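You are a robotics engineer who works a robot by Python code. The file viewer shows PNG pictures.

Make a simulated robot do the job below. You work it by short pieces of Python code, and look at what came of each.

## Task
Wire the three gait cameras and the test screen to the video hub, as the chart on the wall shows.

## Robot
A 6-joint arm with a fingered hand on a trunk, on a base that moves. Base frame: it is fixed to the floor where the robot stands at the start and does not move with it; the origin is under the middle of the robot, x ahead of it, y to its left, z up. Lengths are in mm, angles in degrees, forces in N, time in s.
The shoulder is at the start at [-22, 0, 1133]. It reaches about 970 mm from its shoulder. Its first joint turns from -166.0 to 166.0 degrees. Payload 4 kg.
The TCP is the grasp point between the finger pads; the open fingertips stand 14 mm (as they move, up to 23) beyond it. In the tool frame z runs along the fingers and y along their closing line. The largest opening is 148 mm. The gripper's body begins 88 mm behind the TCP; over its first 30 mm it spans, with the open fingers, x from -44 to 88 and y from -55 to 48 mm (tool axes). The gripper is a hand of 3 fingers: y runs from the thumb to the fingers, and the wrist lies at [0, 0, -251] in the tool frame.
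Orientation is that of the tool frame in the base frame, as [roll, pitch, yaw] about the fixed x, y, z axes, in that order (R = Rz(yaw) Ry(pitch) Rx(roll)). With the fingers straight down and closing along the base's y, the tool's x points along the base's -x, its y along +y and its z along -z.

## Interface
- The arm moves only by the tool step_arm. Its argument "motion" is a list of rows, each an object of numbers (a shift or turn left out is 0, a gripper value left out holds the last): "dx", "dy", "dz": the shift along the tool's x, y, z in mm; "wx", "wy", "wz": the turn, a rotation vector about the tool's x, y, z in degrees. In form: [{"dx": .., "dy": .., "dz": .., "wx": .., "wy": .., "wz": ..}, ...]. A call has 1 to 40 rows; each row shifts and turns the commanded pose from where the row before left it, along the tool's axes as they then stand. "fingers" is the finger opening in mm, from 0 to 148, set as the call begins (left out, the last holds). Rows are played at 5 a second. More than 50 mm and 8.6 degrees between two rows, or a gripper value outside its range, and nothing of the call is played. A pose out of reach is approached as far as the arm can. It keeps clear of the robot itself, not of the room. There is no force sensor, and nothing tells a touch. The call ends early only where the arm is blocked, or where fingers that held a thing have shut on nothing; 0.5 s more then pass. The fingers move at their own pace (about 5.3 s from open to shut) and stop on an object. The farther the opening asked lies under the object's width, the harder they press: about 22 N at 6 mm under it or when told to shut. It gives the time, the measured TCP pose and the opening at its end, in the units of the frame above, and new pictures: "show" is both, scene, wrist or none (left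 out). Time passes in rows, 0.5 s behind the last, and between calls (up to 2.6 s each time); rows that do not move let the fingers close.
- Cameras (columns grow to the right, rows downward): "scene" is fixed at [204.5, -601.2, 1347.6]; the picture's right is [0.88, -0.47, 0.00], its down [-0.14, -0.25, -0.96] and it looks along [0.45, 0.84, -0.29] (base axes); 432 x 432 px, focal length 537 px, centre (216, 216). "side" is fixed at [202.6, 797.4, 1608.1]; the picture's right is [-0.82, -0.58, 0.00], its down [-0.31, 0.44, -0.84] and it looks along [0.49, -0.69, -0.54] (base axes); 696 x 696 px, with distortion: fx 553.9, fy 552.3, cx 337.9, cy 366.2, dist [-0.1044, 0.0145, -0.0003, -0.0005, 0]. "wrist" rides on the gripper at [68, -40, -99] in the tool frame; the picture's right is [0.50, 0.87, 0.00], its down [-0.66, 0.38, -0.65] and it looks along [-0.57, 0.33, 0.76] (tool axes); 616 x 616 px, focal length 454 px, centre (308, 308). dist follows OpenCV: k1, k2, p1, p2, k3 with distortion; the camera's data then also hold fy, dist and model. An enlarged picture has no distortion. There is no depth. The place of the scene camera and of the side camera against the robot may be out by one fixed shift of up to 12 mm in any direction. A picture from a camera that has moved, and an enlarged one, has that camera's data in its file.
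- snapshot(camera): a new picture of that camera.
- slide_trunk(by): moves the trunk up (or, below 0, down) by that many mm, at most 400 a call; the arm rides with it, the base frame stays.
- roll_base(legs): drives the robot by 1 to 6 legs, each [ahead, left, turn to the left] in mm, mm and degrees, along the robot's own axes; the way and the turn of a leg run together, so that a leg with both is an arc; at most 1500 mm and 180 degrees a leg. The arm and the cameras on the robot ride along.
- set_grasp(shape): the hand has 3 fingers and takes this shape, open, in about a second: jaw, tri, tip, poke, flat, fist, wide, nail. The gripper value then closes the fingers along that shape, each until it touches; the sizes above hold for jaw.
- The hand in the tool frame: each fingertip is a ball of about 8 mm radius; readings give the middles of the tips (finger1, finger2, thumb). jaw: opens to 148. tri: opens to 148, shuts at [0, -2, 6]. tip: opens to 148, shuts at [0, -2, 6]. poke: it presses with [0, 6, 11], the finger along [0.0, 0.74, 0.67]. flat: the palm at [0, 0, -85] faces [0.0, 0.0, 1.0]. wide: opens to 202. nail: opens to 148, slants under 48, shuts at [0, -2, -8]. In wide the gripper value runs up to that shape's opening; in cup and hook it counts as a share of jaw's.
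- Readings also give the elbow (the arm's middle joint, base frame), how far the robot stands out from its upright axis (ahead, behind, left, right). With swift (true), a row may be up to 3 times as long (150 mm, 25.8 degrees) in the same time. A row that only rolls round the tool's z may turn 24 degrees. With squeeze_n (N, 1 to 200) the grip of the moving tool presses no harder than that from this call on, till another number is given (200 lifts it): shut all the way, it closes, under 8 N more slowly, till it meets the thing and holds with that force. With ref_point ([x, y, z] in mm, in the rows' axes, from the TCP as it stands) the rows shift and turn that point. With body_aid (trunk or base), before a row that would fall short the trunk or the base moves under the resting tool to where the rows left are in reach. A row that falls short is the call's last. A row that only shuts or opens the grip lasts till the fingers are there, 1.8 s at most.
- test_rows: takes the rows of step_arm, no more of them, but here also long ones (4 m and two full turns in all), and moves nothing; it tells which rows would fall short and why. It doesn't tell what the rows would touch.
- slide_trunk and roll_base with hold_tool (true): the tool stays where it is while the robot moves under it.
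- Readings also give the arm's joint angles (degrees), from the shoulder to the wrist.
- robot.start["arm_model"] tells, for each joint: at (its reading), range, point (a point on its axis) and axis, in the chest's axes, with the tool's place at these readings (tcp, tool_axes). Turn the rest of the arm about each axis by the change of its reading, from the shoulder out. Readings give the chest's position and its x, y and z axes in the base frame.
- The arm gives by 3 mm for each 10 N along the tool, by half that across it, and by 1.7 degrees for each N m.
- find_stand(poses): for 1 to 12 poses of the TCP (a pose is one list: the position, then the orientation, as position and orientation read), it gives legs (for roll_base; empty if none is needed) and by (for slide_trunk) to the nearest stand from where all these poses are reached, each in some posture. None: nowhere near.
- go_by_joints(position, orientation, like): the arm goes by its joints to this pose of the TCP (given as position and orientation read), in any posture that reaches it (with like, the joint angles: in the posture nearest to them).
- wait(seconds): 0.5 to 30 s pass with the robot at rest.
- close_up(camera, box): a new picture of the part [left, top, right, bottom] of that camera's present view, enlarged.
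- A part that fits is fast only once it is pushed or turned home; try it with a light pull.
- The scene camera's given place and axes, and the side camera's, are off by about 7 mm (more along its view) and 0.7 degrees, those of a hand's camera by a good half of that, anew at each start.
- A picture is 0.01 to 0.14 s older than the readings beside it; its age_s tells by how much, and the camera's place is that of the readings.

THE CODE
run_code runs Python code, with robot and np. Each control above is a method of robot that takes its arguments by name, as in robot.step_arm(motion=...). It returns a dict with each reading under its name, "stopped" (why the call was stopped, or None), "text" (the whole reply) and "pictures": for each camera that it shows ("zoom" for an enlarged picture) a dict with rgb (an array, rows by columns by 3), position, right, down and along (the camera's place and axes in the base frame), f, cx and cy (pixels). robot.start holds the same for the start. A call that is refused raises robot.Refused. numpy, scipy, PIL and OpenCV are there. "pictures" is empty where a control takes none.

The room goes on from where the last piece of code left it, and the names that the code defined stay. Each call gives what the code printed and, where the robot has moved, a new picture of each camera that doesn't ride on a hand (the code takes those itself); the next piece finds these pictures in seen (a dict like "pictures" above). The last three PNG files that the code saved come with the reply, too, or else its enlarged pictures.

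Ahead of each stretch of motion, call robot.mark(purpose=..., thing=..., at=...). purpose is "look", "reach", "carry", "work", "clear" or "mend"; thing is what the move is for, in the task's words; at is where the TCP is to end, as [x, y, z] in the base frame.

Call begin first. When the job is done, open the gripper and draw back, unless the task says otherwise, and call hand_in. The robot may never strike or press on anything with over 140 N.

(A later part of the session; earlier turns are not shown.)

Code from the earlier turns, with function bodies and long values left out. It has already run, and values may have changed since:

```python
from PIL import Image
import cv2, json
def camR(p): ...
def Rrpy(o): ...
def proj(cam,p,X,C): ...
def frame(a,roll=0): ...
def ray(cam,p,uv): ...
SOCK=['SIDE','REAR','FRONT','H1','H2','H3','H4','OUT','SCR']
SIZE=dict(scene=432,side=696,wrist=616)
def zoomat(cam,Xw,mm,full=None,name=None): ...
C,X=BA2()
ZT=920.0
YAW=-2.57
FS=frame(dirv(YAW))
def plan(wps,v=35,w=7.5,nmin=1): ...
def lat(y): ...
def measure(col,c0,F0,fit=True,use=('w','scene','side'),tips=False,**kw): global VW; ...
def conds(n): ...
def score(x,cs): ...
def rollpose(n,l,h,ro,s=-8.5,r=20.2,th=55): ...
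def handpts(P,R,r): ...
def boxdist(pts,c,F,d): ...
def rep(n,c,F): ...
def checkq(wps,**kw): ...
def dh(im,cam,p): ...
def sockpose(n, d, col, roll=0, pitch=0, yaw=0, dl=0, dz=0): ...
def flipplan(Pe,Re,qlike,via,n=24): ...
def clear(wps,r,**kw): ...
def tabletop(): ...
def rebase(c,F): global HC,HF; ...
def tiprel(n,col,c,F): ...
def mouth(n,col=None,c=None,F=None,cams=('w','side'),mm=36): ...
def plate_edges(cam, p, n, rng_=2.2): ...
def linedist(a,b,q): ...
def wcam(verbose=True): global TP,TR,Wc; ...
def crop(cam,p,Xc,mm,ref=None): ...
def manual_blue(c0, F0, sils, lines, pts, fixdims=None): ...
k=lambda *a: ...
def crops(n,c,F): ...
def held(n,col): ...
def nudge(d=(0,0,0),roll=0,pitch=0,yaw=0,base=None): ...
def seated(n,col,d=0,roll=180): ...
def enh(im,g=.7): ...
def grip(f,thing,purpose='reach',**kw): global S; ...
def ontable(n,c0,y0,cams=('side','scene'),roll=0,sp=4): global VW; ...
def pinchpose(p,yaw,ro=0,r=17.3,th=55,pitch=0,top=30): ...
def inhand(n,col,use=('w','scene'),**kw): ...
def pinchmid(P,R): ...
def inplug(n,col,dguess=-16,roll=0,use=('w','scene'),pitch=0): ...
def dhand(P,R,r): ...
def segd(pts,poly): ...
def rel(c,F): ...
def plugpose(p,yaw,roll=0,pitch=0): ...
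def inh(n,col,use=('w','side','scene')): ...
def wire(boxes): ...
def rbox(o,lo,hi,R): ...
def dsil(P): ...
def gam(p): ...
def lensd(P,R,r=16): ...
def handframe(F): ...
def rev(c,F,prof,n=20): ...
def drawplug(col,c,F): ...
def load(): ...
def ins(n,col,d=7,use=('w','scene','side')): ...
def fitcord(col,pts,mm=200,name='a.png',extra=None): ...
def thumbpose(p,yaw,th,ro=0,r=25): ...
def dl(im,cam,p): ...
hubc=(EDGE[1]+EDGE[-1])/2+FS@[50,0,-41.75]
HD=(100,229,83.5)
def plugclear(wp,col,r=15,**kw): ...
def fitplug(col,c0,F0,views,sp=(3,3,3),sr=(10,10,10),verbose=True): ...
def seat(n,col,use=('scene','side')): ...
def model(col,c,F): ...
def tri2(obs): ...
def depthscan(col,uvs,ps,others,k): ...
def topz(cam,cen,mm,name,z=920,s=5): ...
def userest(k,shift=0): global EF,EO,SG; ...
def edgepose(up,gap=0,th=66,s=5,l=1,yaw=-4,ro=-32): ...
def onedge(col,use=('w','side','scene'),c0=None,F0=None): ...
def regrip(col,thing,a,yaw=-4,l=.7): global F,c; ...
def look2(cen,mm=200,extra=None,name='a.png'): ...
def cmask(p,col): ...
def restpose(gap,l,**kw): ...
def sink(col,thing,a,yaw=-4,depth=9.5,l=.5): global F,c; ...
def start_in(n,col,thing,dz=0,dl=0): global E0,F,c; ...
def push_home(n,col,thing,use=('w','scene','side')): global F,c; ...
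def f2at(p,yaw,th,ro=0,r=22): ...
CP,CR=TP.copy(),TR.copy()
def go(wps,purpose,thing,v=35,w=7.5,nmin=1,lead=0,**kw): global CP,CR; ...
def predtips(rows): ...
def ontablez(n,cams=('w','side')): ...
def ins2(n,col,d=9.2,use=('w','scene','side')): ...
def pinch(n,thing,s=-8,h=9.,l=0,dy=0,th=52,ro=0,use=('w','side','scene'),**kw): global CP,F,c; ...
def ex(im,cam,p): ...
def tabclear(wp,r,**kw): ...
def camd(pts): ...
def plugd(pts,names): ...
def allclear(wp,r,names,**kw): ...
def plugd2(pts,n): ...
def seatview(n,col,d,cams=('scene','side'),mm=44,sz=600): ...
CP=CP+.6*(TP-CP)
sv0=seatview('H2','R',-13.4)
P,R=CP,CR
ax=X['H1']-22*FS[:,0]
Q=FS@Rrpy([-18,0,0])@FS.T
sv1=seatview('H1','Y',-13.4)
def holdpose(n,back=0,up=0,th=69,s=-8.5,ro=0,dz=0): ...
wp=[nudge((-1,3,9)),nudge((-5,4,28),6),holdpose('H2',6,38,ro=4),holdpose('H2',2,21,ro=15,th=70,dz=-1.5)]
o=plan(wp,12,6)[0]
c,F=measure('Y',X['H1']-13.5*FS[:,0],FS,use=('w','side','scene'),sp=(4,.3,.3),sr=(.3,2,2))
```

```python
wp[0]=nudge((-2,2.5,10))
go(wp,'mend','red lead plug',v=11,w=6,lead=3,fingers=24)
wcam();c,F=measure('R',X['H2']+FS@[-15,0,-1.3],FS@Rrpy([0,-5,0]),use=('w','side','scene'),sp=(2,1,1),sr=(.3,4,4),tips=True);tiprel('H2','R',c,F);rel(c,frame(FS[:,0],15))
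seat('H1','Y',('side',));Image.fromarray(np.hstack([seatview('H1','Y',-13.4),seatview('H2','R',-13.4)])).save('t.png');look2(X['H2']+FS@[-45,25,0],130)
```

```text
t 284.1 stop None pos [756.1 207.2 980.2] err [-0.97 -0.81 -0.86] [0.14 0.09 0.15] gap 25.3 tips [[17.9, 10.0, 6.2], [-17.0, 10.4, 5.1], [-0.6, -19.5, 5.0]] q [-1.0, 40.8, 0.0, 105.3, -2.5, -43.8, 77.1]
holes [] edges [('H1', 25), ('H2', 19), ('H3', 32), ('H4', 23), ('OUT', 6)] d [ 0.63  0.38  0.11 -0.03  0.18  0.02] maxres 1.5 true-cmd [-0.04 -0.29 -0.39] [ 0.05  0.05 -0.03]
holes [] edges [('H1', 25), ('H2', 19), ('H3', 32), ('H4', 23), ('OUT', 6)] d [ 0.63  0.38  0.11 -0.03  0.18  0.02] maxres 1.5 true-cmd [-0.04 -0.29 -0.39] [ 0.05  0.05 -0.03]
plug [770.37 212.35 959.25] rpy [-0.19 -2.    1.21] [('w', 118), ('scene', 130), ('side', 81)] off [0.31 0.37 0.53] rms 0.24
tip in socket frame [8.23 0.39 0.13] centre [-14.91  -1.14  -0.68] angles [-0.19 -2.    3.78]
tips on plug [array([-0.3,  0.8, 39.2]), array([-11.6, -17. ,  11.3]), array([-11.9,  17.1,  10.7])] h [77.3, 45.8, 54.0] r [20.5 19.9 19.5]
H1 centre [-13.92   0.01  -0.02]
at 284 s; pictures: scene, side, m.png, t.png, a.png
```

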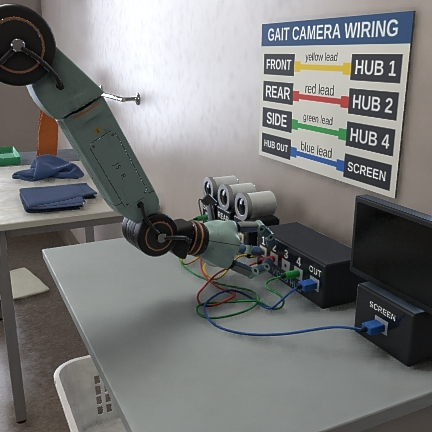

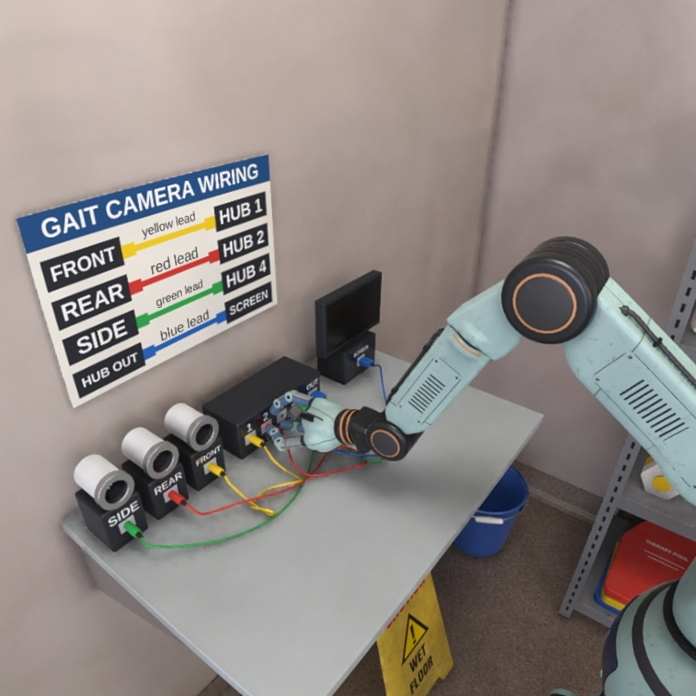

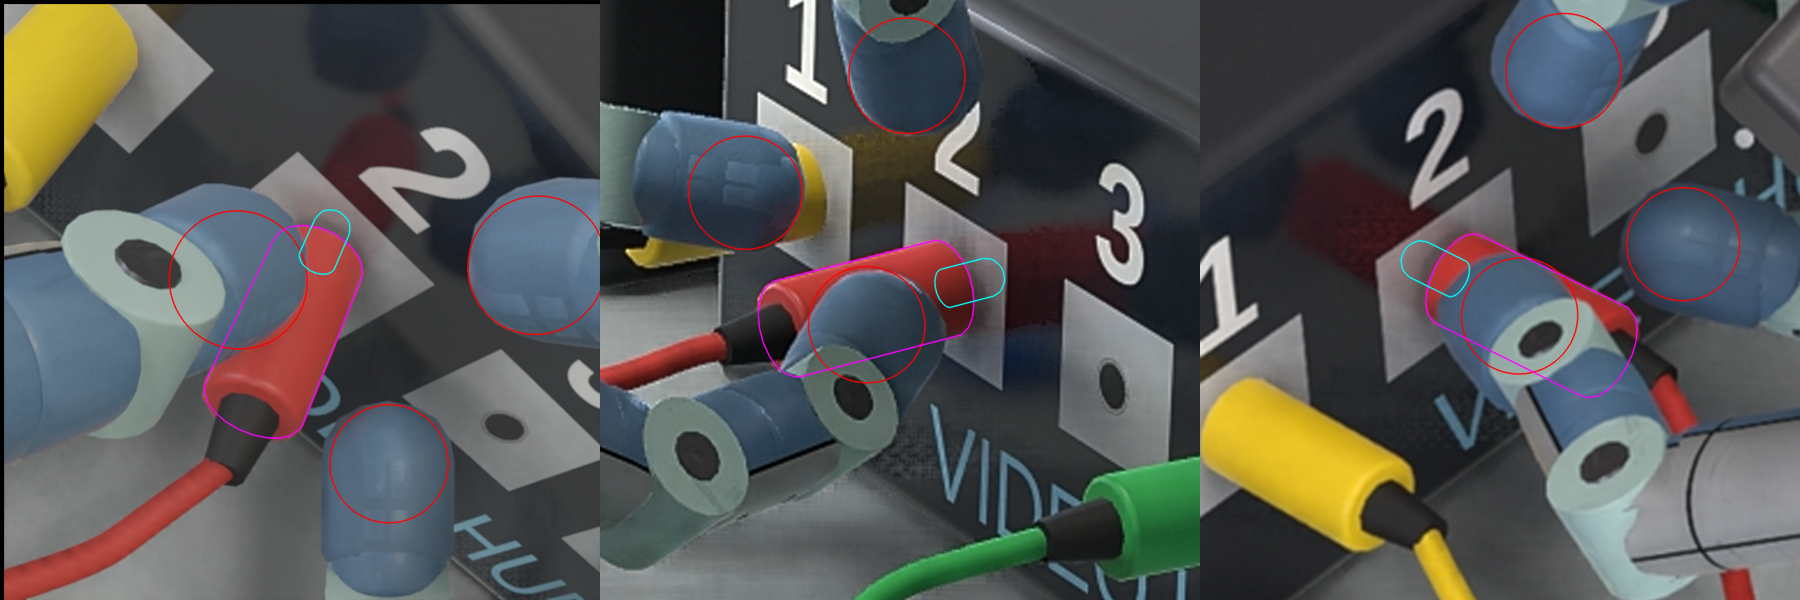

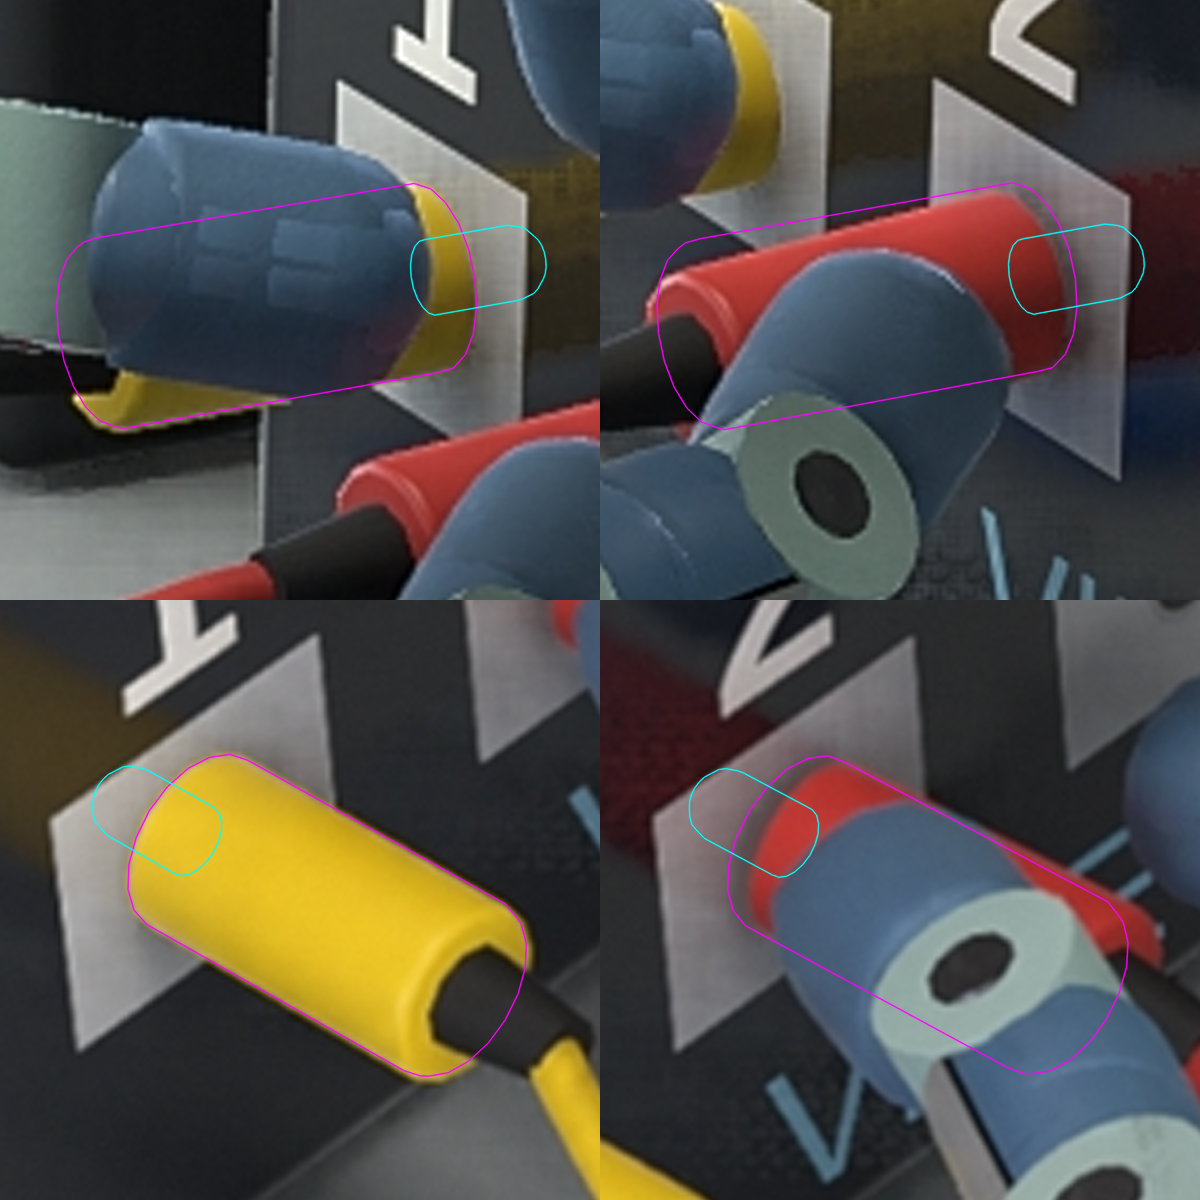

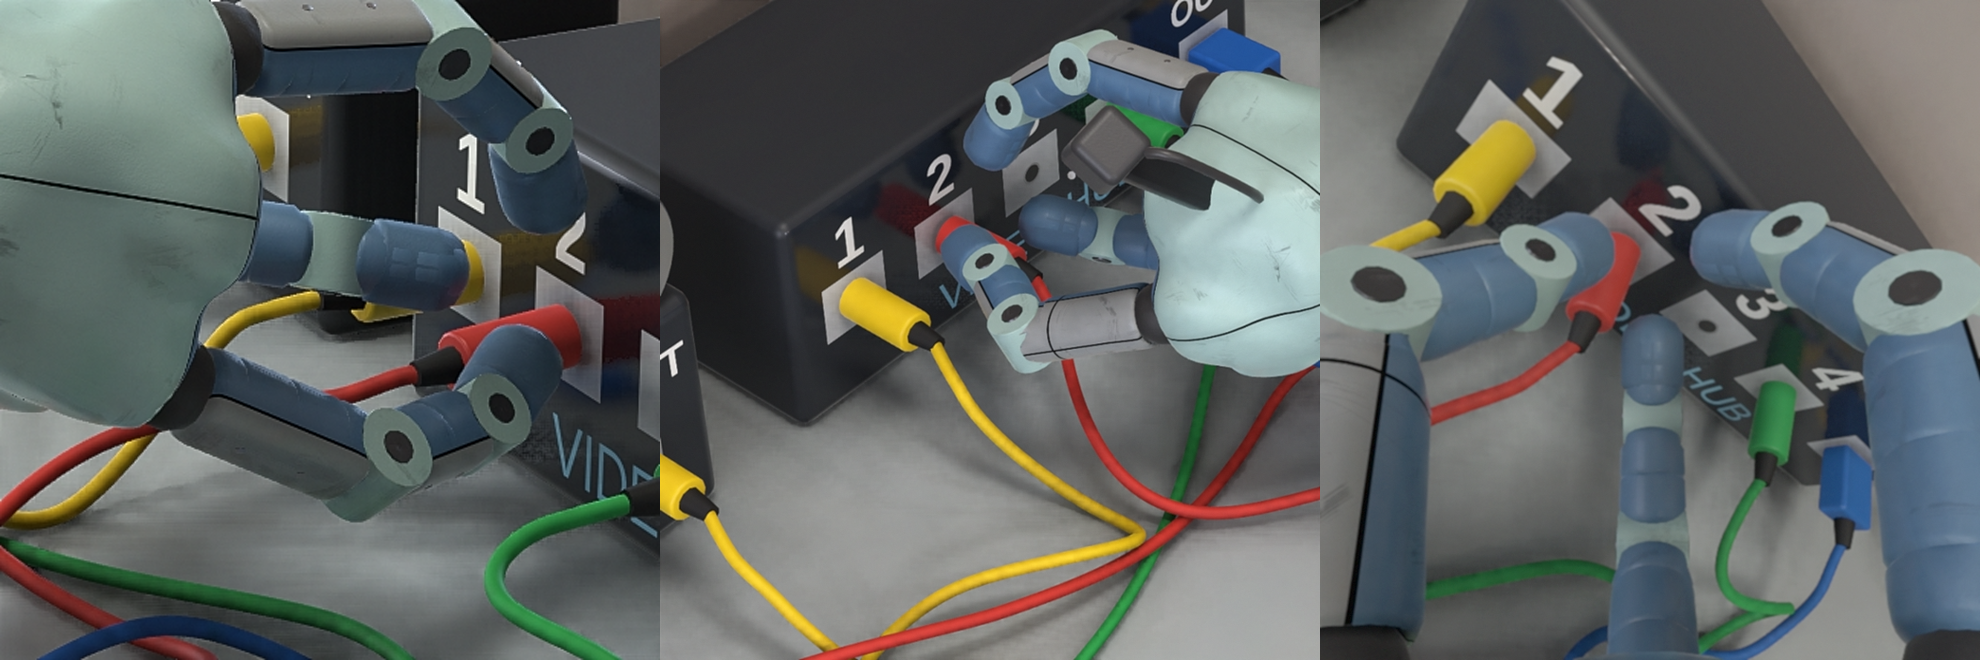

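```python
cen=X['H2']+FS@[-45,25,0];ps={cam:zoomat(cam,cen,130) for cam in('scene','side')}
sc_=np.array([(320,298),(290,299),(260,306),(235,319),(215,338),(195,368),(150,445),(115,495)],float)*SIZE['scene']/660
sd_=(np.array([(938,349),(950,375),(970,408),(1000,442),(1040,475),(1085,505),(1140,535)],float)-[660,0])*SIZE['side']/660
def dens(a): return np.concatenate([np.linspace(a[i],a[i+1],20) for i in range(len(a)-1)])
YC=[]
for uv in sd_[:-1]:
    o,d=ray('side',ps['side'],uv);zs=np.arange(921,966,.5);Ps=o+np.outer((zs-o[2])/d[2],d);q=proj('scene',ps['scene'],Ps,C)
    e=np.linalg.norm(q[:,None]-dens(sc_)[None],axis=2).min(1);YC.append(Ps[e.argmin()]);print((YC[-1]-X['H1'])@FS,e.min().round(1))
YC=dens(np.array(YC))
for th in (70,62):
  for ro in (0,15,25,35):
    P,R=holdpose('H2',1,1.5,ro=ro,th=th,dz=-1);hp=handpts(P,R,20)
    print(th,ro,'cord',np.linalg.norm(hp[:,None]-YC[None],axis=2).min().round(1),'H1',plugd2(hp,'H1'),'H4',plugd2(hp,'H4'),'table',(hp[:,2].min()-ZT).round(1),'hub',round(boxdist(hp,hubc,FS,HD),1))
```

```text
[-38.44   1.31  -0.4 ] 0.3
[-48.45   6.37  -2.4 ] 0.5
[-58.81   8.67  -8.9 ] 1.0
[-68.24   5.89 -19.9 ] 1.6
[-80.34   1.23 -30.4 ] 1.0
[-94.38  -3.89 -38.9 ] 18.4
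70 0 cord 12.4 H1 (14.5, 13.2) H4 (49.5, 49.5) table 29.4 hub 14.5
70 15 cord 12.2 H1 (11.4, 8.3) H4 (54.4, 54.5) table 21.9 hub 14.5
70 25 cord 12.8 H1 (11.3, 8.7) H4 (58.9, 59.2) table 16.5 hub 14.5
70 35 cord 16.2 H1 (12.8, 12.1) H4 (61.3, 64.8) table 10.6 hub 14.5
62 0 cord 14.2 H1 (14.1, 11.9) H4 (49.2, 49.0) table 31.6 hub 11.2
62 15 cord 12.8 H1 (11.9, 8.9) H4 (52.9, 52.0) table 24.3 hub 11.2
62 25 cord 14.7 H1 (12.3, 10.6) H4 (56.7, 55.8) table 19.8 hub 11.2
62 35 cord 18.6 H1 (14.1, 14.5) H4 (61.3, 60.7) table 15.8 hub 11.2
at 284 s; pictures: 2811_zoom.png, 2813_zoom.png
```

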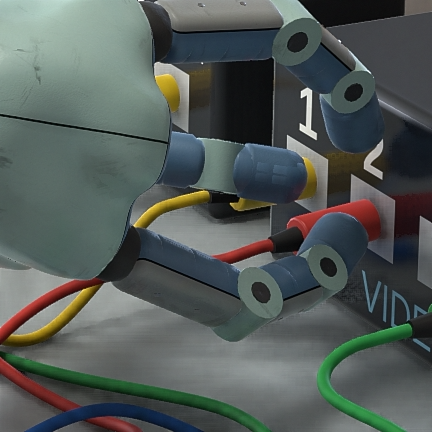

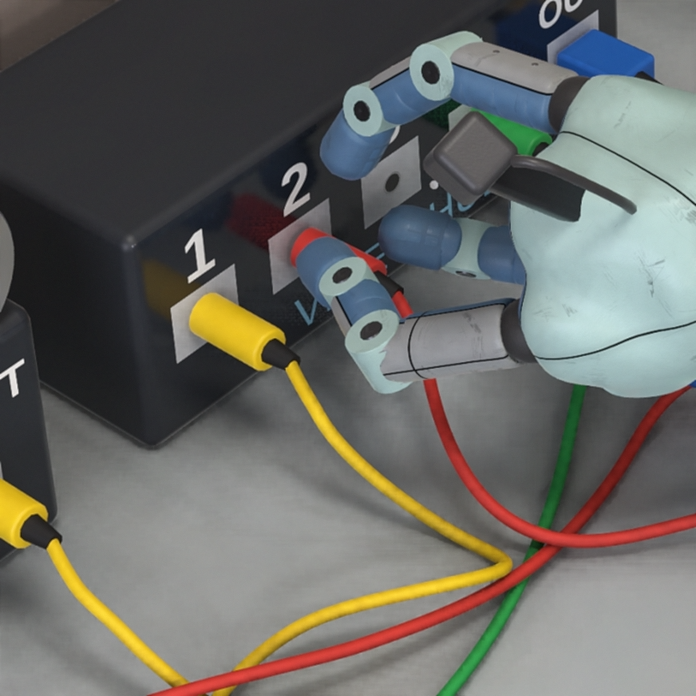

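```python
CP=CP+.6*(TP-CP)
def sh(pr,d): return pr[0]+FS@np.array(d,float),pr[1]
wp=[sh(holdpose('H2',1.5,14,ro=31,th=64),(0,-1.6,-1.2)),sh(holdpose('H2',.5,1.3,ro=33,th=64),(0,-1.3,-.9))]
o=plan(wp,5,5)[0];print([plugd2(handpts(P,R,19),'H1') for P,R in o],[plugd2(handpts(P,R,19)-FS@[0,-1.7,-1.3],'H2')[0] for P,R in o],[round(handpts(P,R,19)[:,2].min()-ZT) for P,R in o])
go(wp,'mend','red lead plug',v=5,w=5)
c,F=measure('R',c,F,use=('w','side','scene'),sp=(2,1,1),sr=(.3,4,4),tips=True);tiprel('H2','R',c,F);rel(c,frame(F[:,0],33));look2(X['H2']+FS@[-40,0,-5],140)
```

```text
[(21.7, 21.3), (23.5, 23.5), (25.1, 25.7), (25.0, 25.9), (23.2, 24.0), (19.0, 19.4), (15.8, 15.8), (14.7, 14.4)] [12.1, 11.9, 11.0, 10.3, 9.6, 9.5, 10.0, 10.4] [40, 38, 34, 30, 26, 21, 18, 17]
t 285.9 stop None pos [758.  209.8 963.4] err [-1.53 -0.66  0.98] [ 0.02 -0.01 -0.09] gap 25.3 tips [[17.9, 10.0, 6.2], [-17.0, 10.4, 5.1], [-0.6, -19.5, 5.0]] q [3.0, 42.9, 0.0, 102.6, -21.5, -42.7, 106.7]
holes [] edges [('H1', 25), ('H2', 13), ('H3', 17), ('H4', 8)] d [-0.24 -0.5   0.54 -0.07 -0.    0.05] maxres 2.1 true-cmd [-0.28 -0.23  0.87] [ 0.03 -0.13 -0.03]
plug [770.4  212.32 959.44] rpy [-0.18 -2.12  0.99] [('w', 167), ('scene', 156), ('side', 114)] off [0.19 0.34 0.45] rms 0.19
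tip in socket frame [8.27 0.27 0.37] centre [-14.87  -1.17  -0.49] angles [-0.18 -2.12  3.56]
tips on plug [array([ 3.4, -0. , 20.4]), array([-11.8, -16.8,  -6.2]), array([-9.8, 17.3, -6.8])] h [56.7, 24.7, 42.8] r [20.5 19.9 19.5]
at 286 s; pictures: scene, side, m.png, a.png
```

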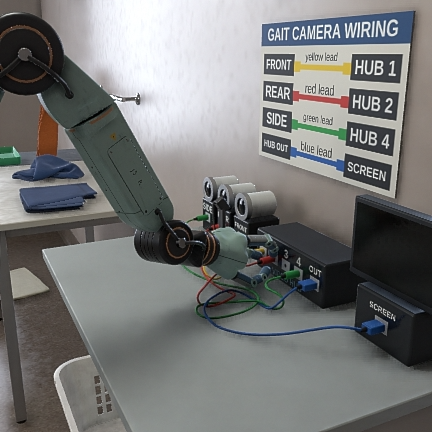

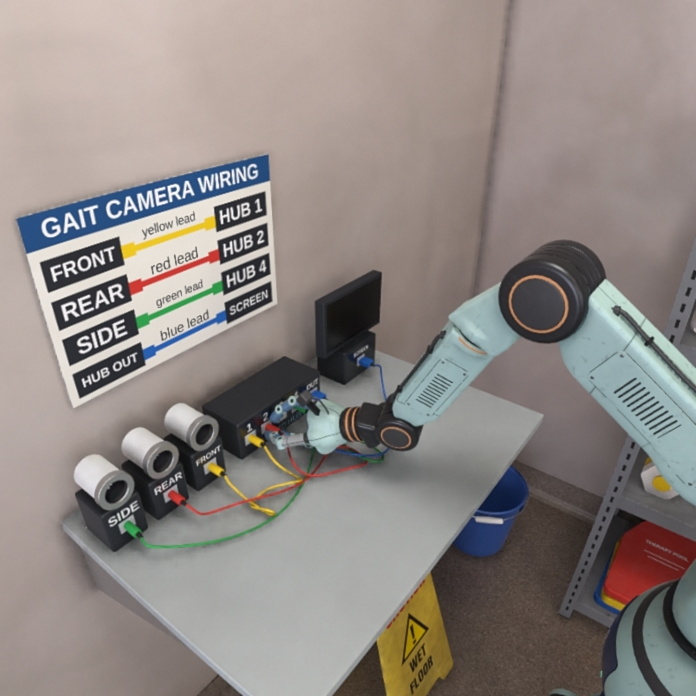

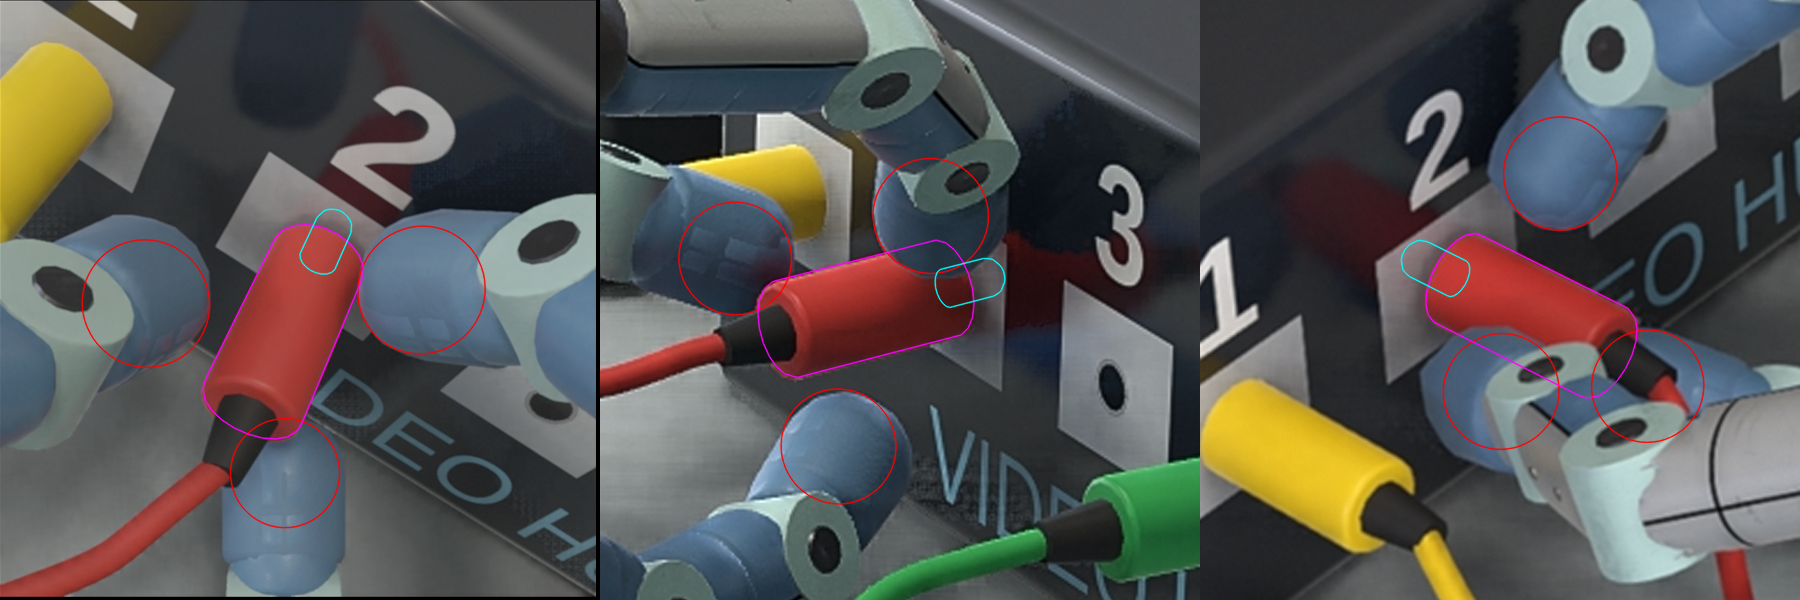

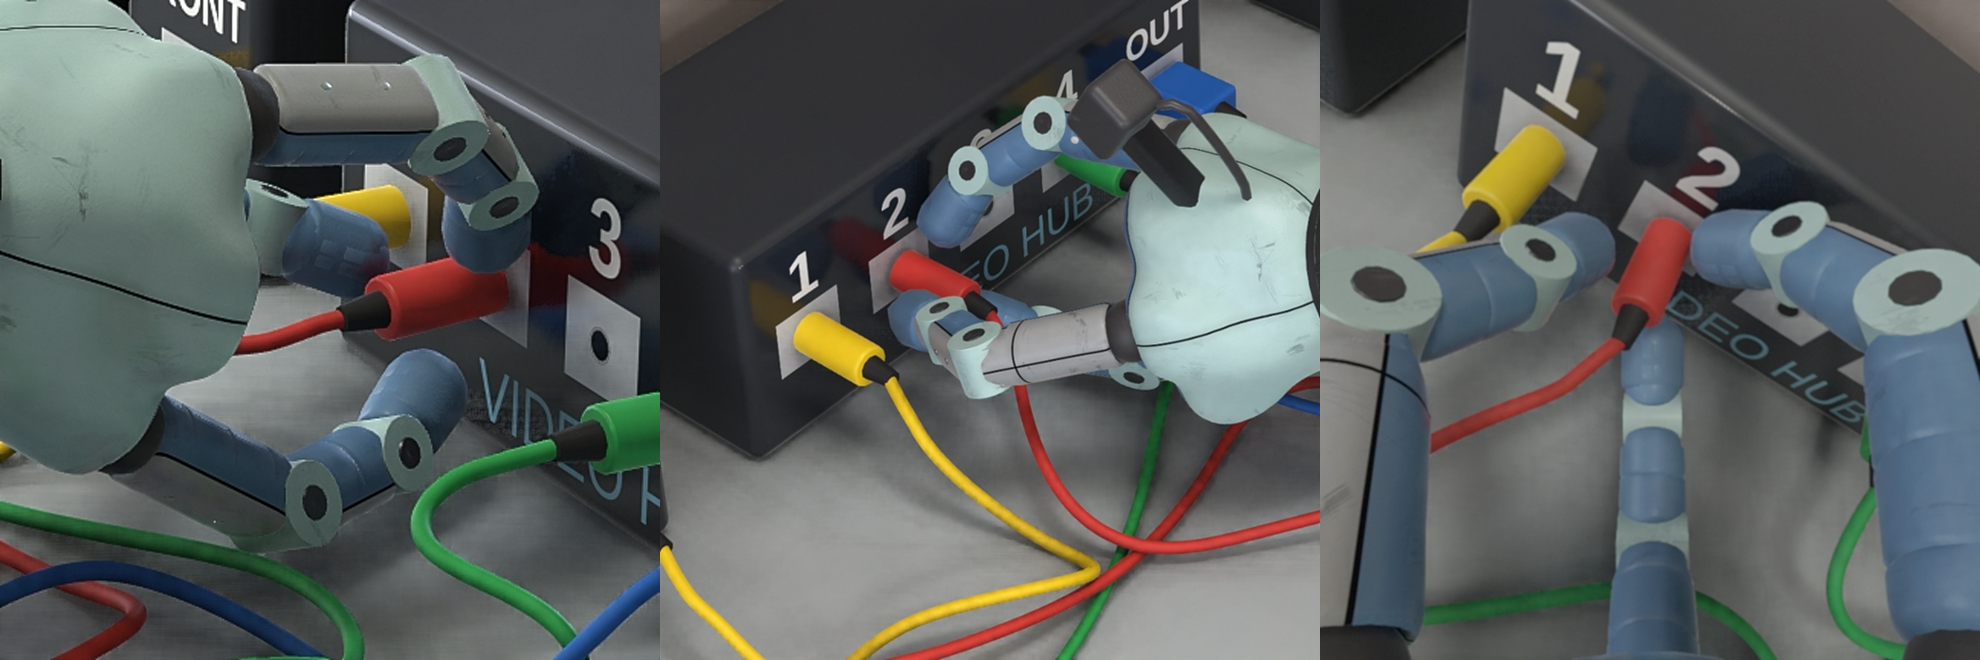

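```python
go([nudge((0,.8,0))],'mend','red lead plug',v=3,lead=3,fingers=6,squeeze_n=18)
c,F=measure('R',c,F,use=('w','side','scene'),sp=(2,1,1),sr=(.3,4,4),tips=True);tiprel('H2','R',c,F);rel(c,frame(F[:,0],33));rebase(c,F);E0=TP-CP
```

```text
t 287.8 stop None pos [759.4 211.1 964.8] err [-0.17 -0.16  2.38] [ 0.07 -0.32  0.09] gap 12.5 tips [[9.2, 6.2, 3.9], [-12.4, 8.1, 4.8], [0.6, -12.3, 4.7]] q [2.9, 42.8, 0.0, 102.7, -21.1, -42.7, 106.5]
holes [] edges [('H1', 26), ('H2', 13), ('H3', 6)] d [ 0.29 -0.05  0.18  0.02  0.02 -0.01] maxres 1.4 true-cmd [ 0.06 -0.02  1.51] [ 0.07 -0.33 -0.06]
plug [770.51 212.43 959.91] rpy [-0.19 -0.73  0.82] [('w', 62), ('scene', 69), ('side', 79)] off [0.1  0.21 0.36] rms 0.2
tip in socket frame [8.38 0.32 0.28] centre [-14.77  -1.05  -0.02] angles [-0.19 -0.73  3.39]
tips on plug [array([-2.8,  0.2, 12.5]), array([-10. , -11.9,  -4. ]), array([-8.3, 12.3, -3. ])] h [50.5, 29.9, 44.0] r [11.1 14.8 12.3]
at 288 s; pictures: scene, side, m.png
```

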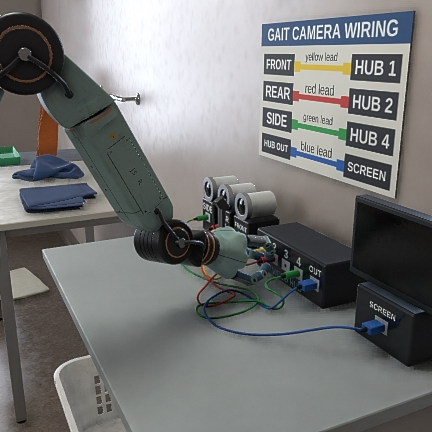

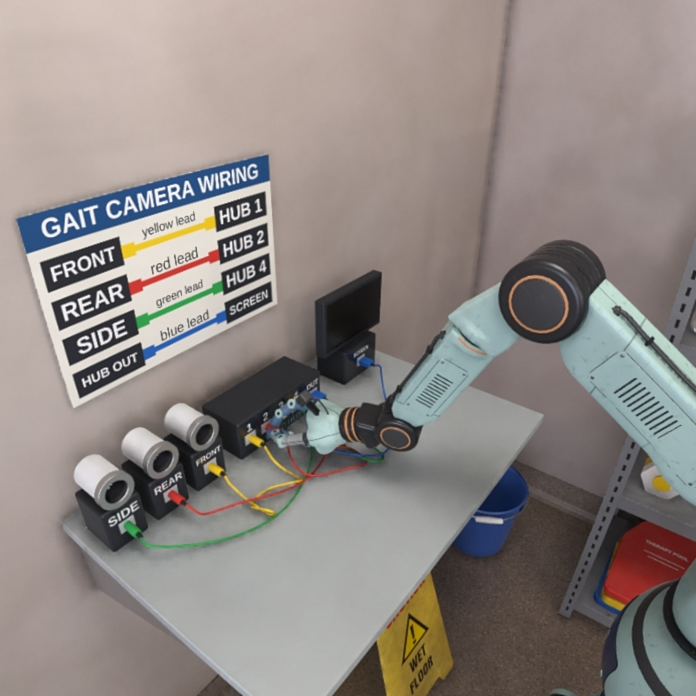

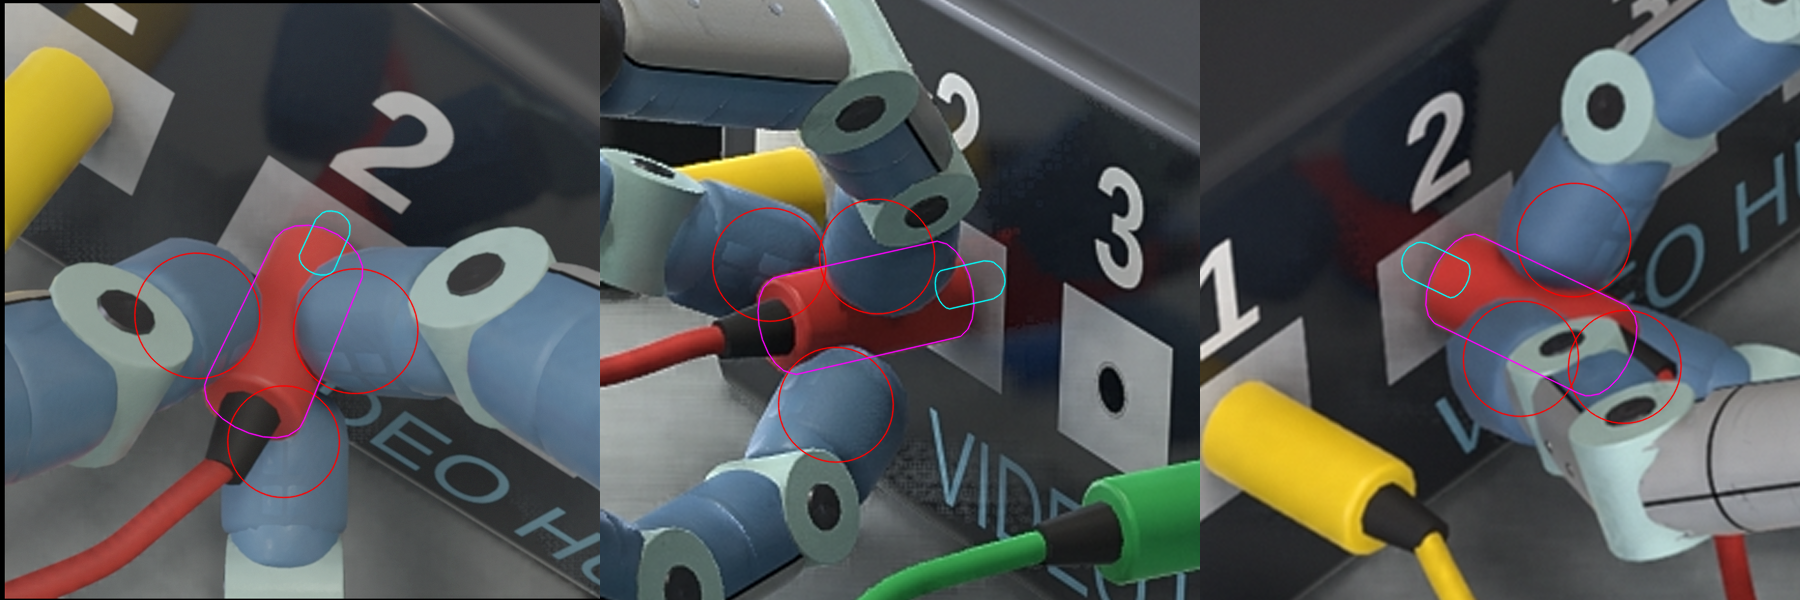

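```python
go([nudge((2.5,1.5,-.2),yaw=-2),nudge((8.5,2.2,-1.1),yaw=-3)],'work','red lead plug',v=2.5,w=3)
c,F=measure('R',X['H2']-13.4*FS[:,0],FS,use=('w','side','scene'),sp=(4,.4,.4),sr=(.3,2,2));tiprel('H2','R',c,F);rel(c,frame(F[:,0],33));load()
Image.fromarray(np.hstack([seatview('H1','Y',-13.4),seatview('H2','R',-13.4),seatview('SIDE','G',-13.4)])).save('t.png')
```

```text
t 289.2 stop None pos [761.3 212.5 963.7] err [-6.7  -0.67  2.38] [-0.03 -0.11  0.11] gap 12.9 tips [[9.2, 6.2, 3.9], [-11.6, 7.2, 4.9], [0.6, -12.3, 4.7]] q [1.5, 43.0, 0.0, 102.2, -15.5, -41.6, 103.7]
holes [] edges [('H1', 26), ('H2', 11), ('H3', 9)] d [ 1.01  1.22  0.31 -0.11  0.08 -0.03] maxres 2.0 true-cmd [-5.59 -0.8   2.81] [-0.09 -0.16  0.06]
plug [772.12 213.53 959.9 ] rpy [ 0.02 -1.15 -2.82] [('w', 55), ('scene', 70), ('side', 61)] off [0.08 0.18 0.26] rms 0.18
tip in socket frame [9.98 0.02 0.44] centre [-13.22   0.12  -0.03] angles [ 0.02 -1.15 -0.25]
tips on plug [array([-1.3, -0.1, 12.9]), array([ -8.5, -11.1,  -3.3]), array([-7.2, 11.9, -2.5])] h [50.7, 30.9, 44.1] r [11.1 13.7 12.3]
arm deflection (socket frame) [-5.61 -1.03  1.3 ] plug moved in hand [-1.24  0.49 -0.21]
at 289 s; pictures: scene, side, m.png, t.png
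```

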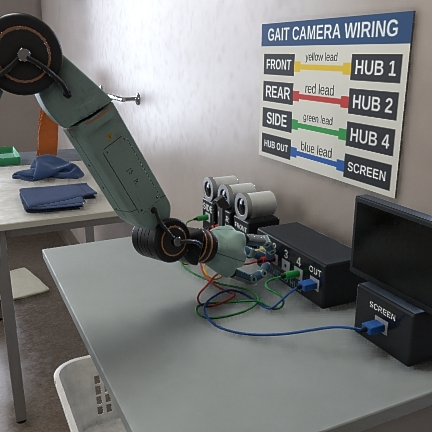

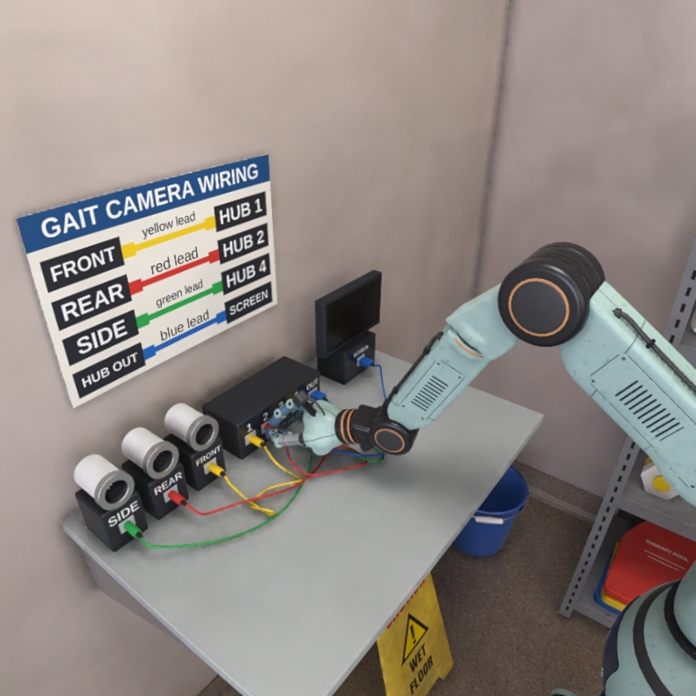

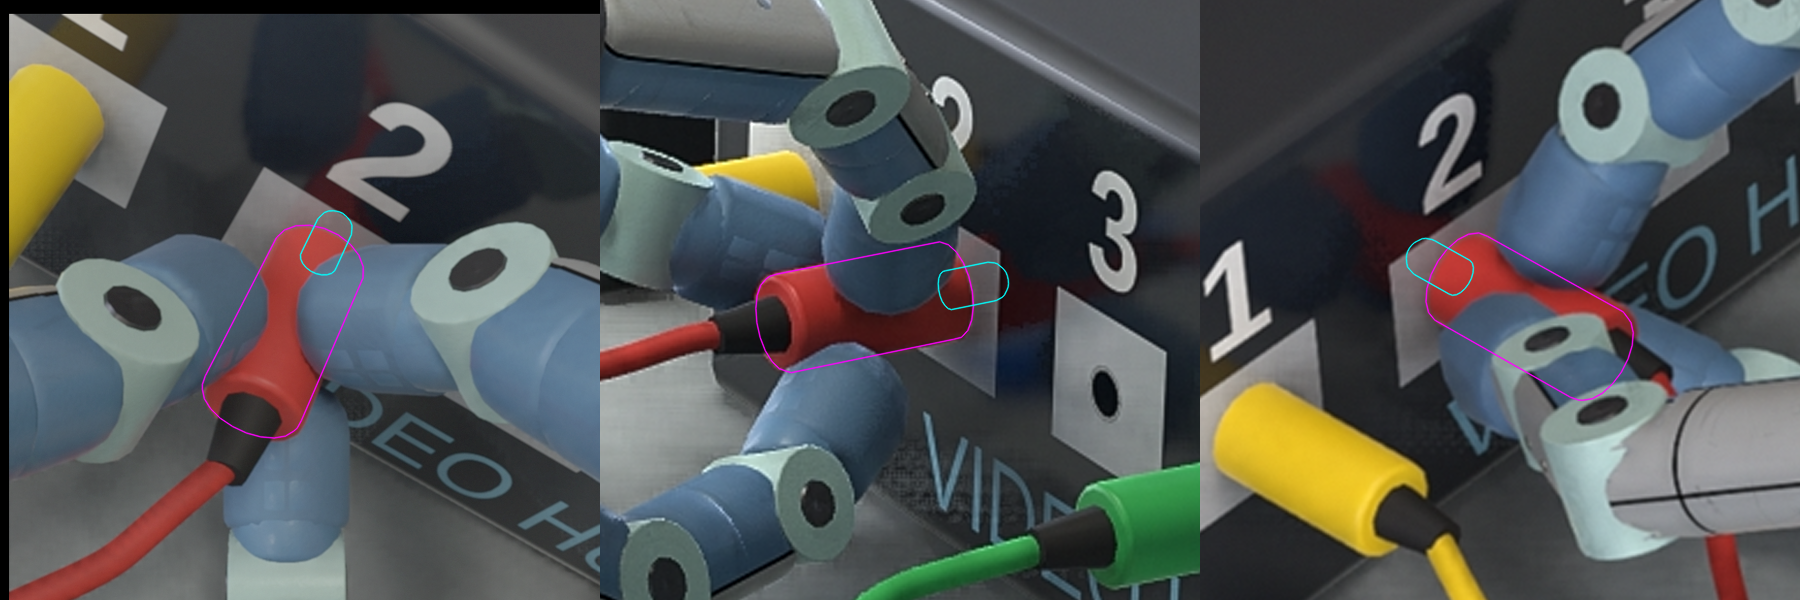

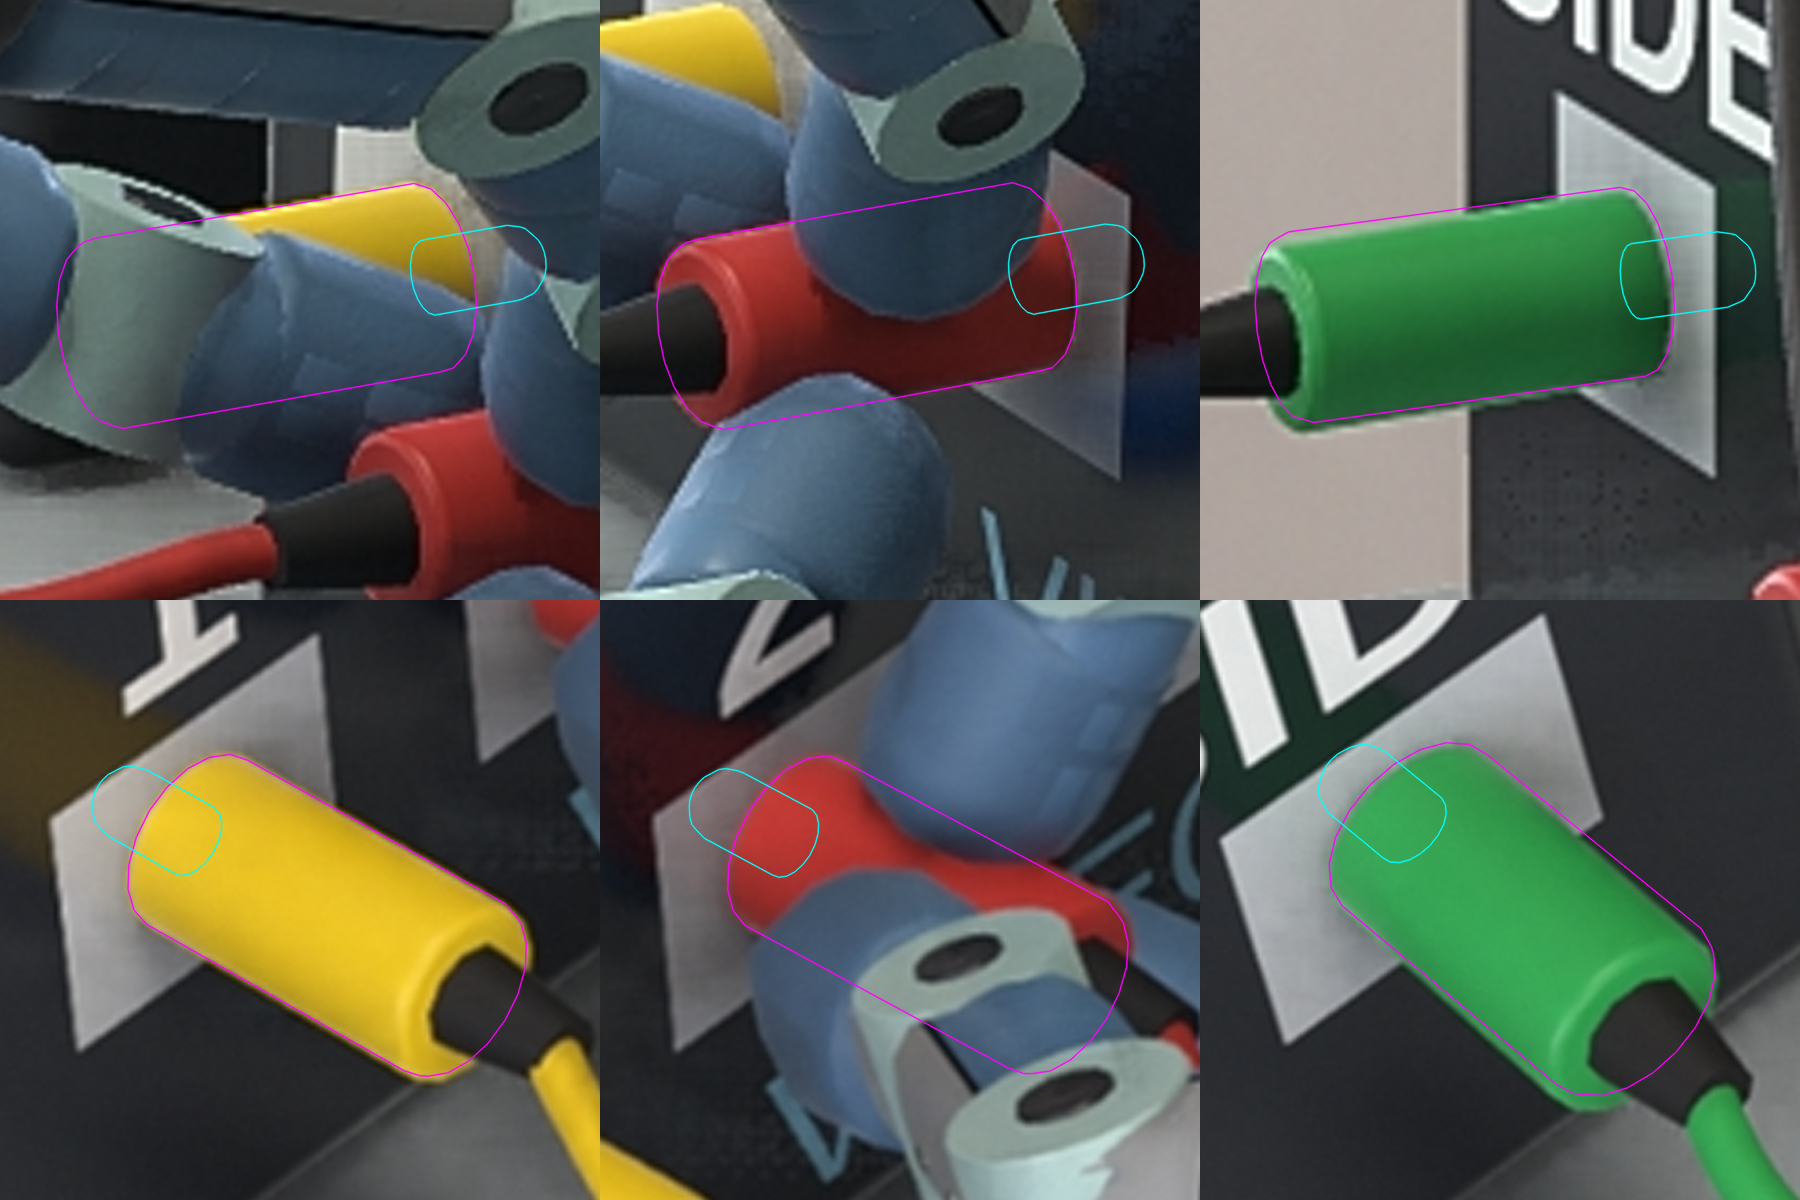

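```python
go([nudge((-7,-.6,.9))],'work','red lead plug',v=3)
c,F=measure('R',X['H2']-13.4*FS[:,0],FS,use=('w','side','scene'),sp=(4,.4,.4),sr=(.3,2,2));tiprel('H2','R',c,F);rel(c,frame(F[:,0],33));load()
def raw(cam,cc,mm,sz=600):
    p=zoomat(cam,cc,mm);sc=p['f']/((cc-p['position'])@camR(p)[:,2]);uv=proj(cam,p,cc,C);k=sz/(mm*sc);h=sz/2
    M=np.array([[k,0,h-k*uv[0]+.5*k-.5],[0,k,h-k*uv[1]+.5*k-.5]]);return cv2.warpAffine(np.asarray(p['rgb']).astype(np.uint8),M,(sz,sz),flags=cv2.INTER_CUBIC)
Image.fromarray(np.vstack([np.hstack([raw(cam,X[n]-3*FS[:,0],32) for n in ('H4','OUT','SCR')]) for cam in ('scene','side')])).save('t.png')
look2(X['H4']+FS@[-50,-10,-10],130);print({n:((X[n]-X['H1'])@FS).round(2).tolist() for n in X if n in SOCK})
```

```text
t 290.1 stop None pos [761.3 213.3 964.3] err [0.32 0.41 2.08] [-0.01 -0.21 -0.09] gap 12.7 tips [[9.2, 6.2, 3.9], [-11.9, 7.7, 5.5], [0.6, -12.3, 4.7]] q [1.5, 42.7, 0.0, 102.9, -15.3, -42.1, 103.5]
holes [] edges [('H1', 26), ('H2', 12), ('H3', 7)] d [ 0.58 -0.55  0.8   0.01  0.1   0.07] maxres 1.3 true-cmd [ 0.36 -0.33  1.9 ] [-0.09 -0.28 -0.02]
plug [772.12 213.54 959.96] rpy [ 0.01 -0.61 -3.03] [('w', 57), ('scene', 72), ('side', 61)] off [0.08 0.15 0.3 ] rms 0.16
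tip in socket frame [ 9.98 -0.06  0.28] centre [-13.22   0.13   0.03] angles [ 0.01 -0.61 -0.46]
tips on plug [array([-2.5, -0.1, 12.8]), array([ -8.9, -11.7,  -3.7]), array([-8.3, 11.9, -2.7])] h [50.7, 30.4, 44.1] r [11.1 14.2 12.3]
arm deflection (socket frame) [ 0.31 -0.3   0.39] plug moved in hand [-0.16  0.36 -0.14]
{'FRONT': [-0.1, 96.92, 0.04], 'H1': [0.0, 0.0, 0.0], 'H2': [-0.02, -42.06, 0.03], 'H3': [-0.05, -84.08, 0.08], 'H4': [-0.04, -126.09, 0.1], 'OUT': [-0.01, -176.11, 0.11], 'REAR': [-0.16, 181.94, 0.04], 'SCR': [0.09, -343.07, 0.07], 'SIDE': [-0.2, 266.95, 0.04]}
at 290 s; pictures: scene, side, m.png, t.png, a.png
```

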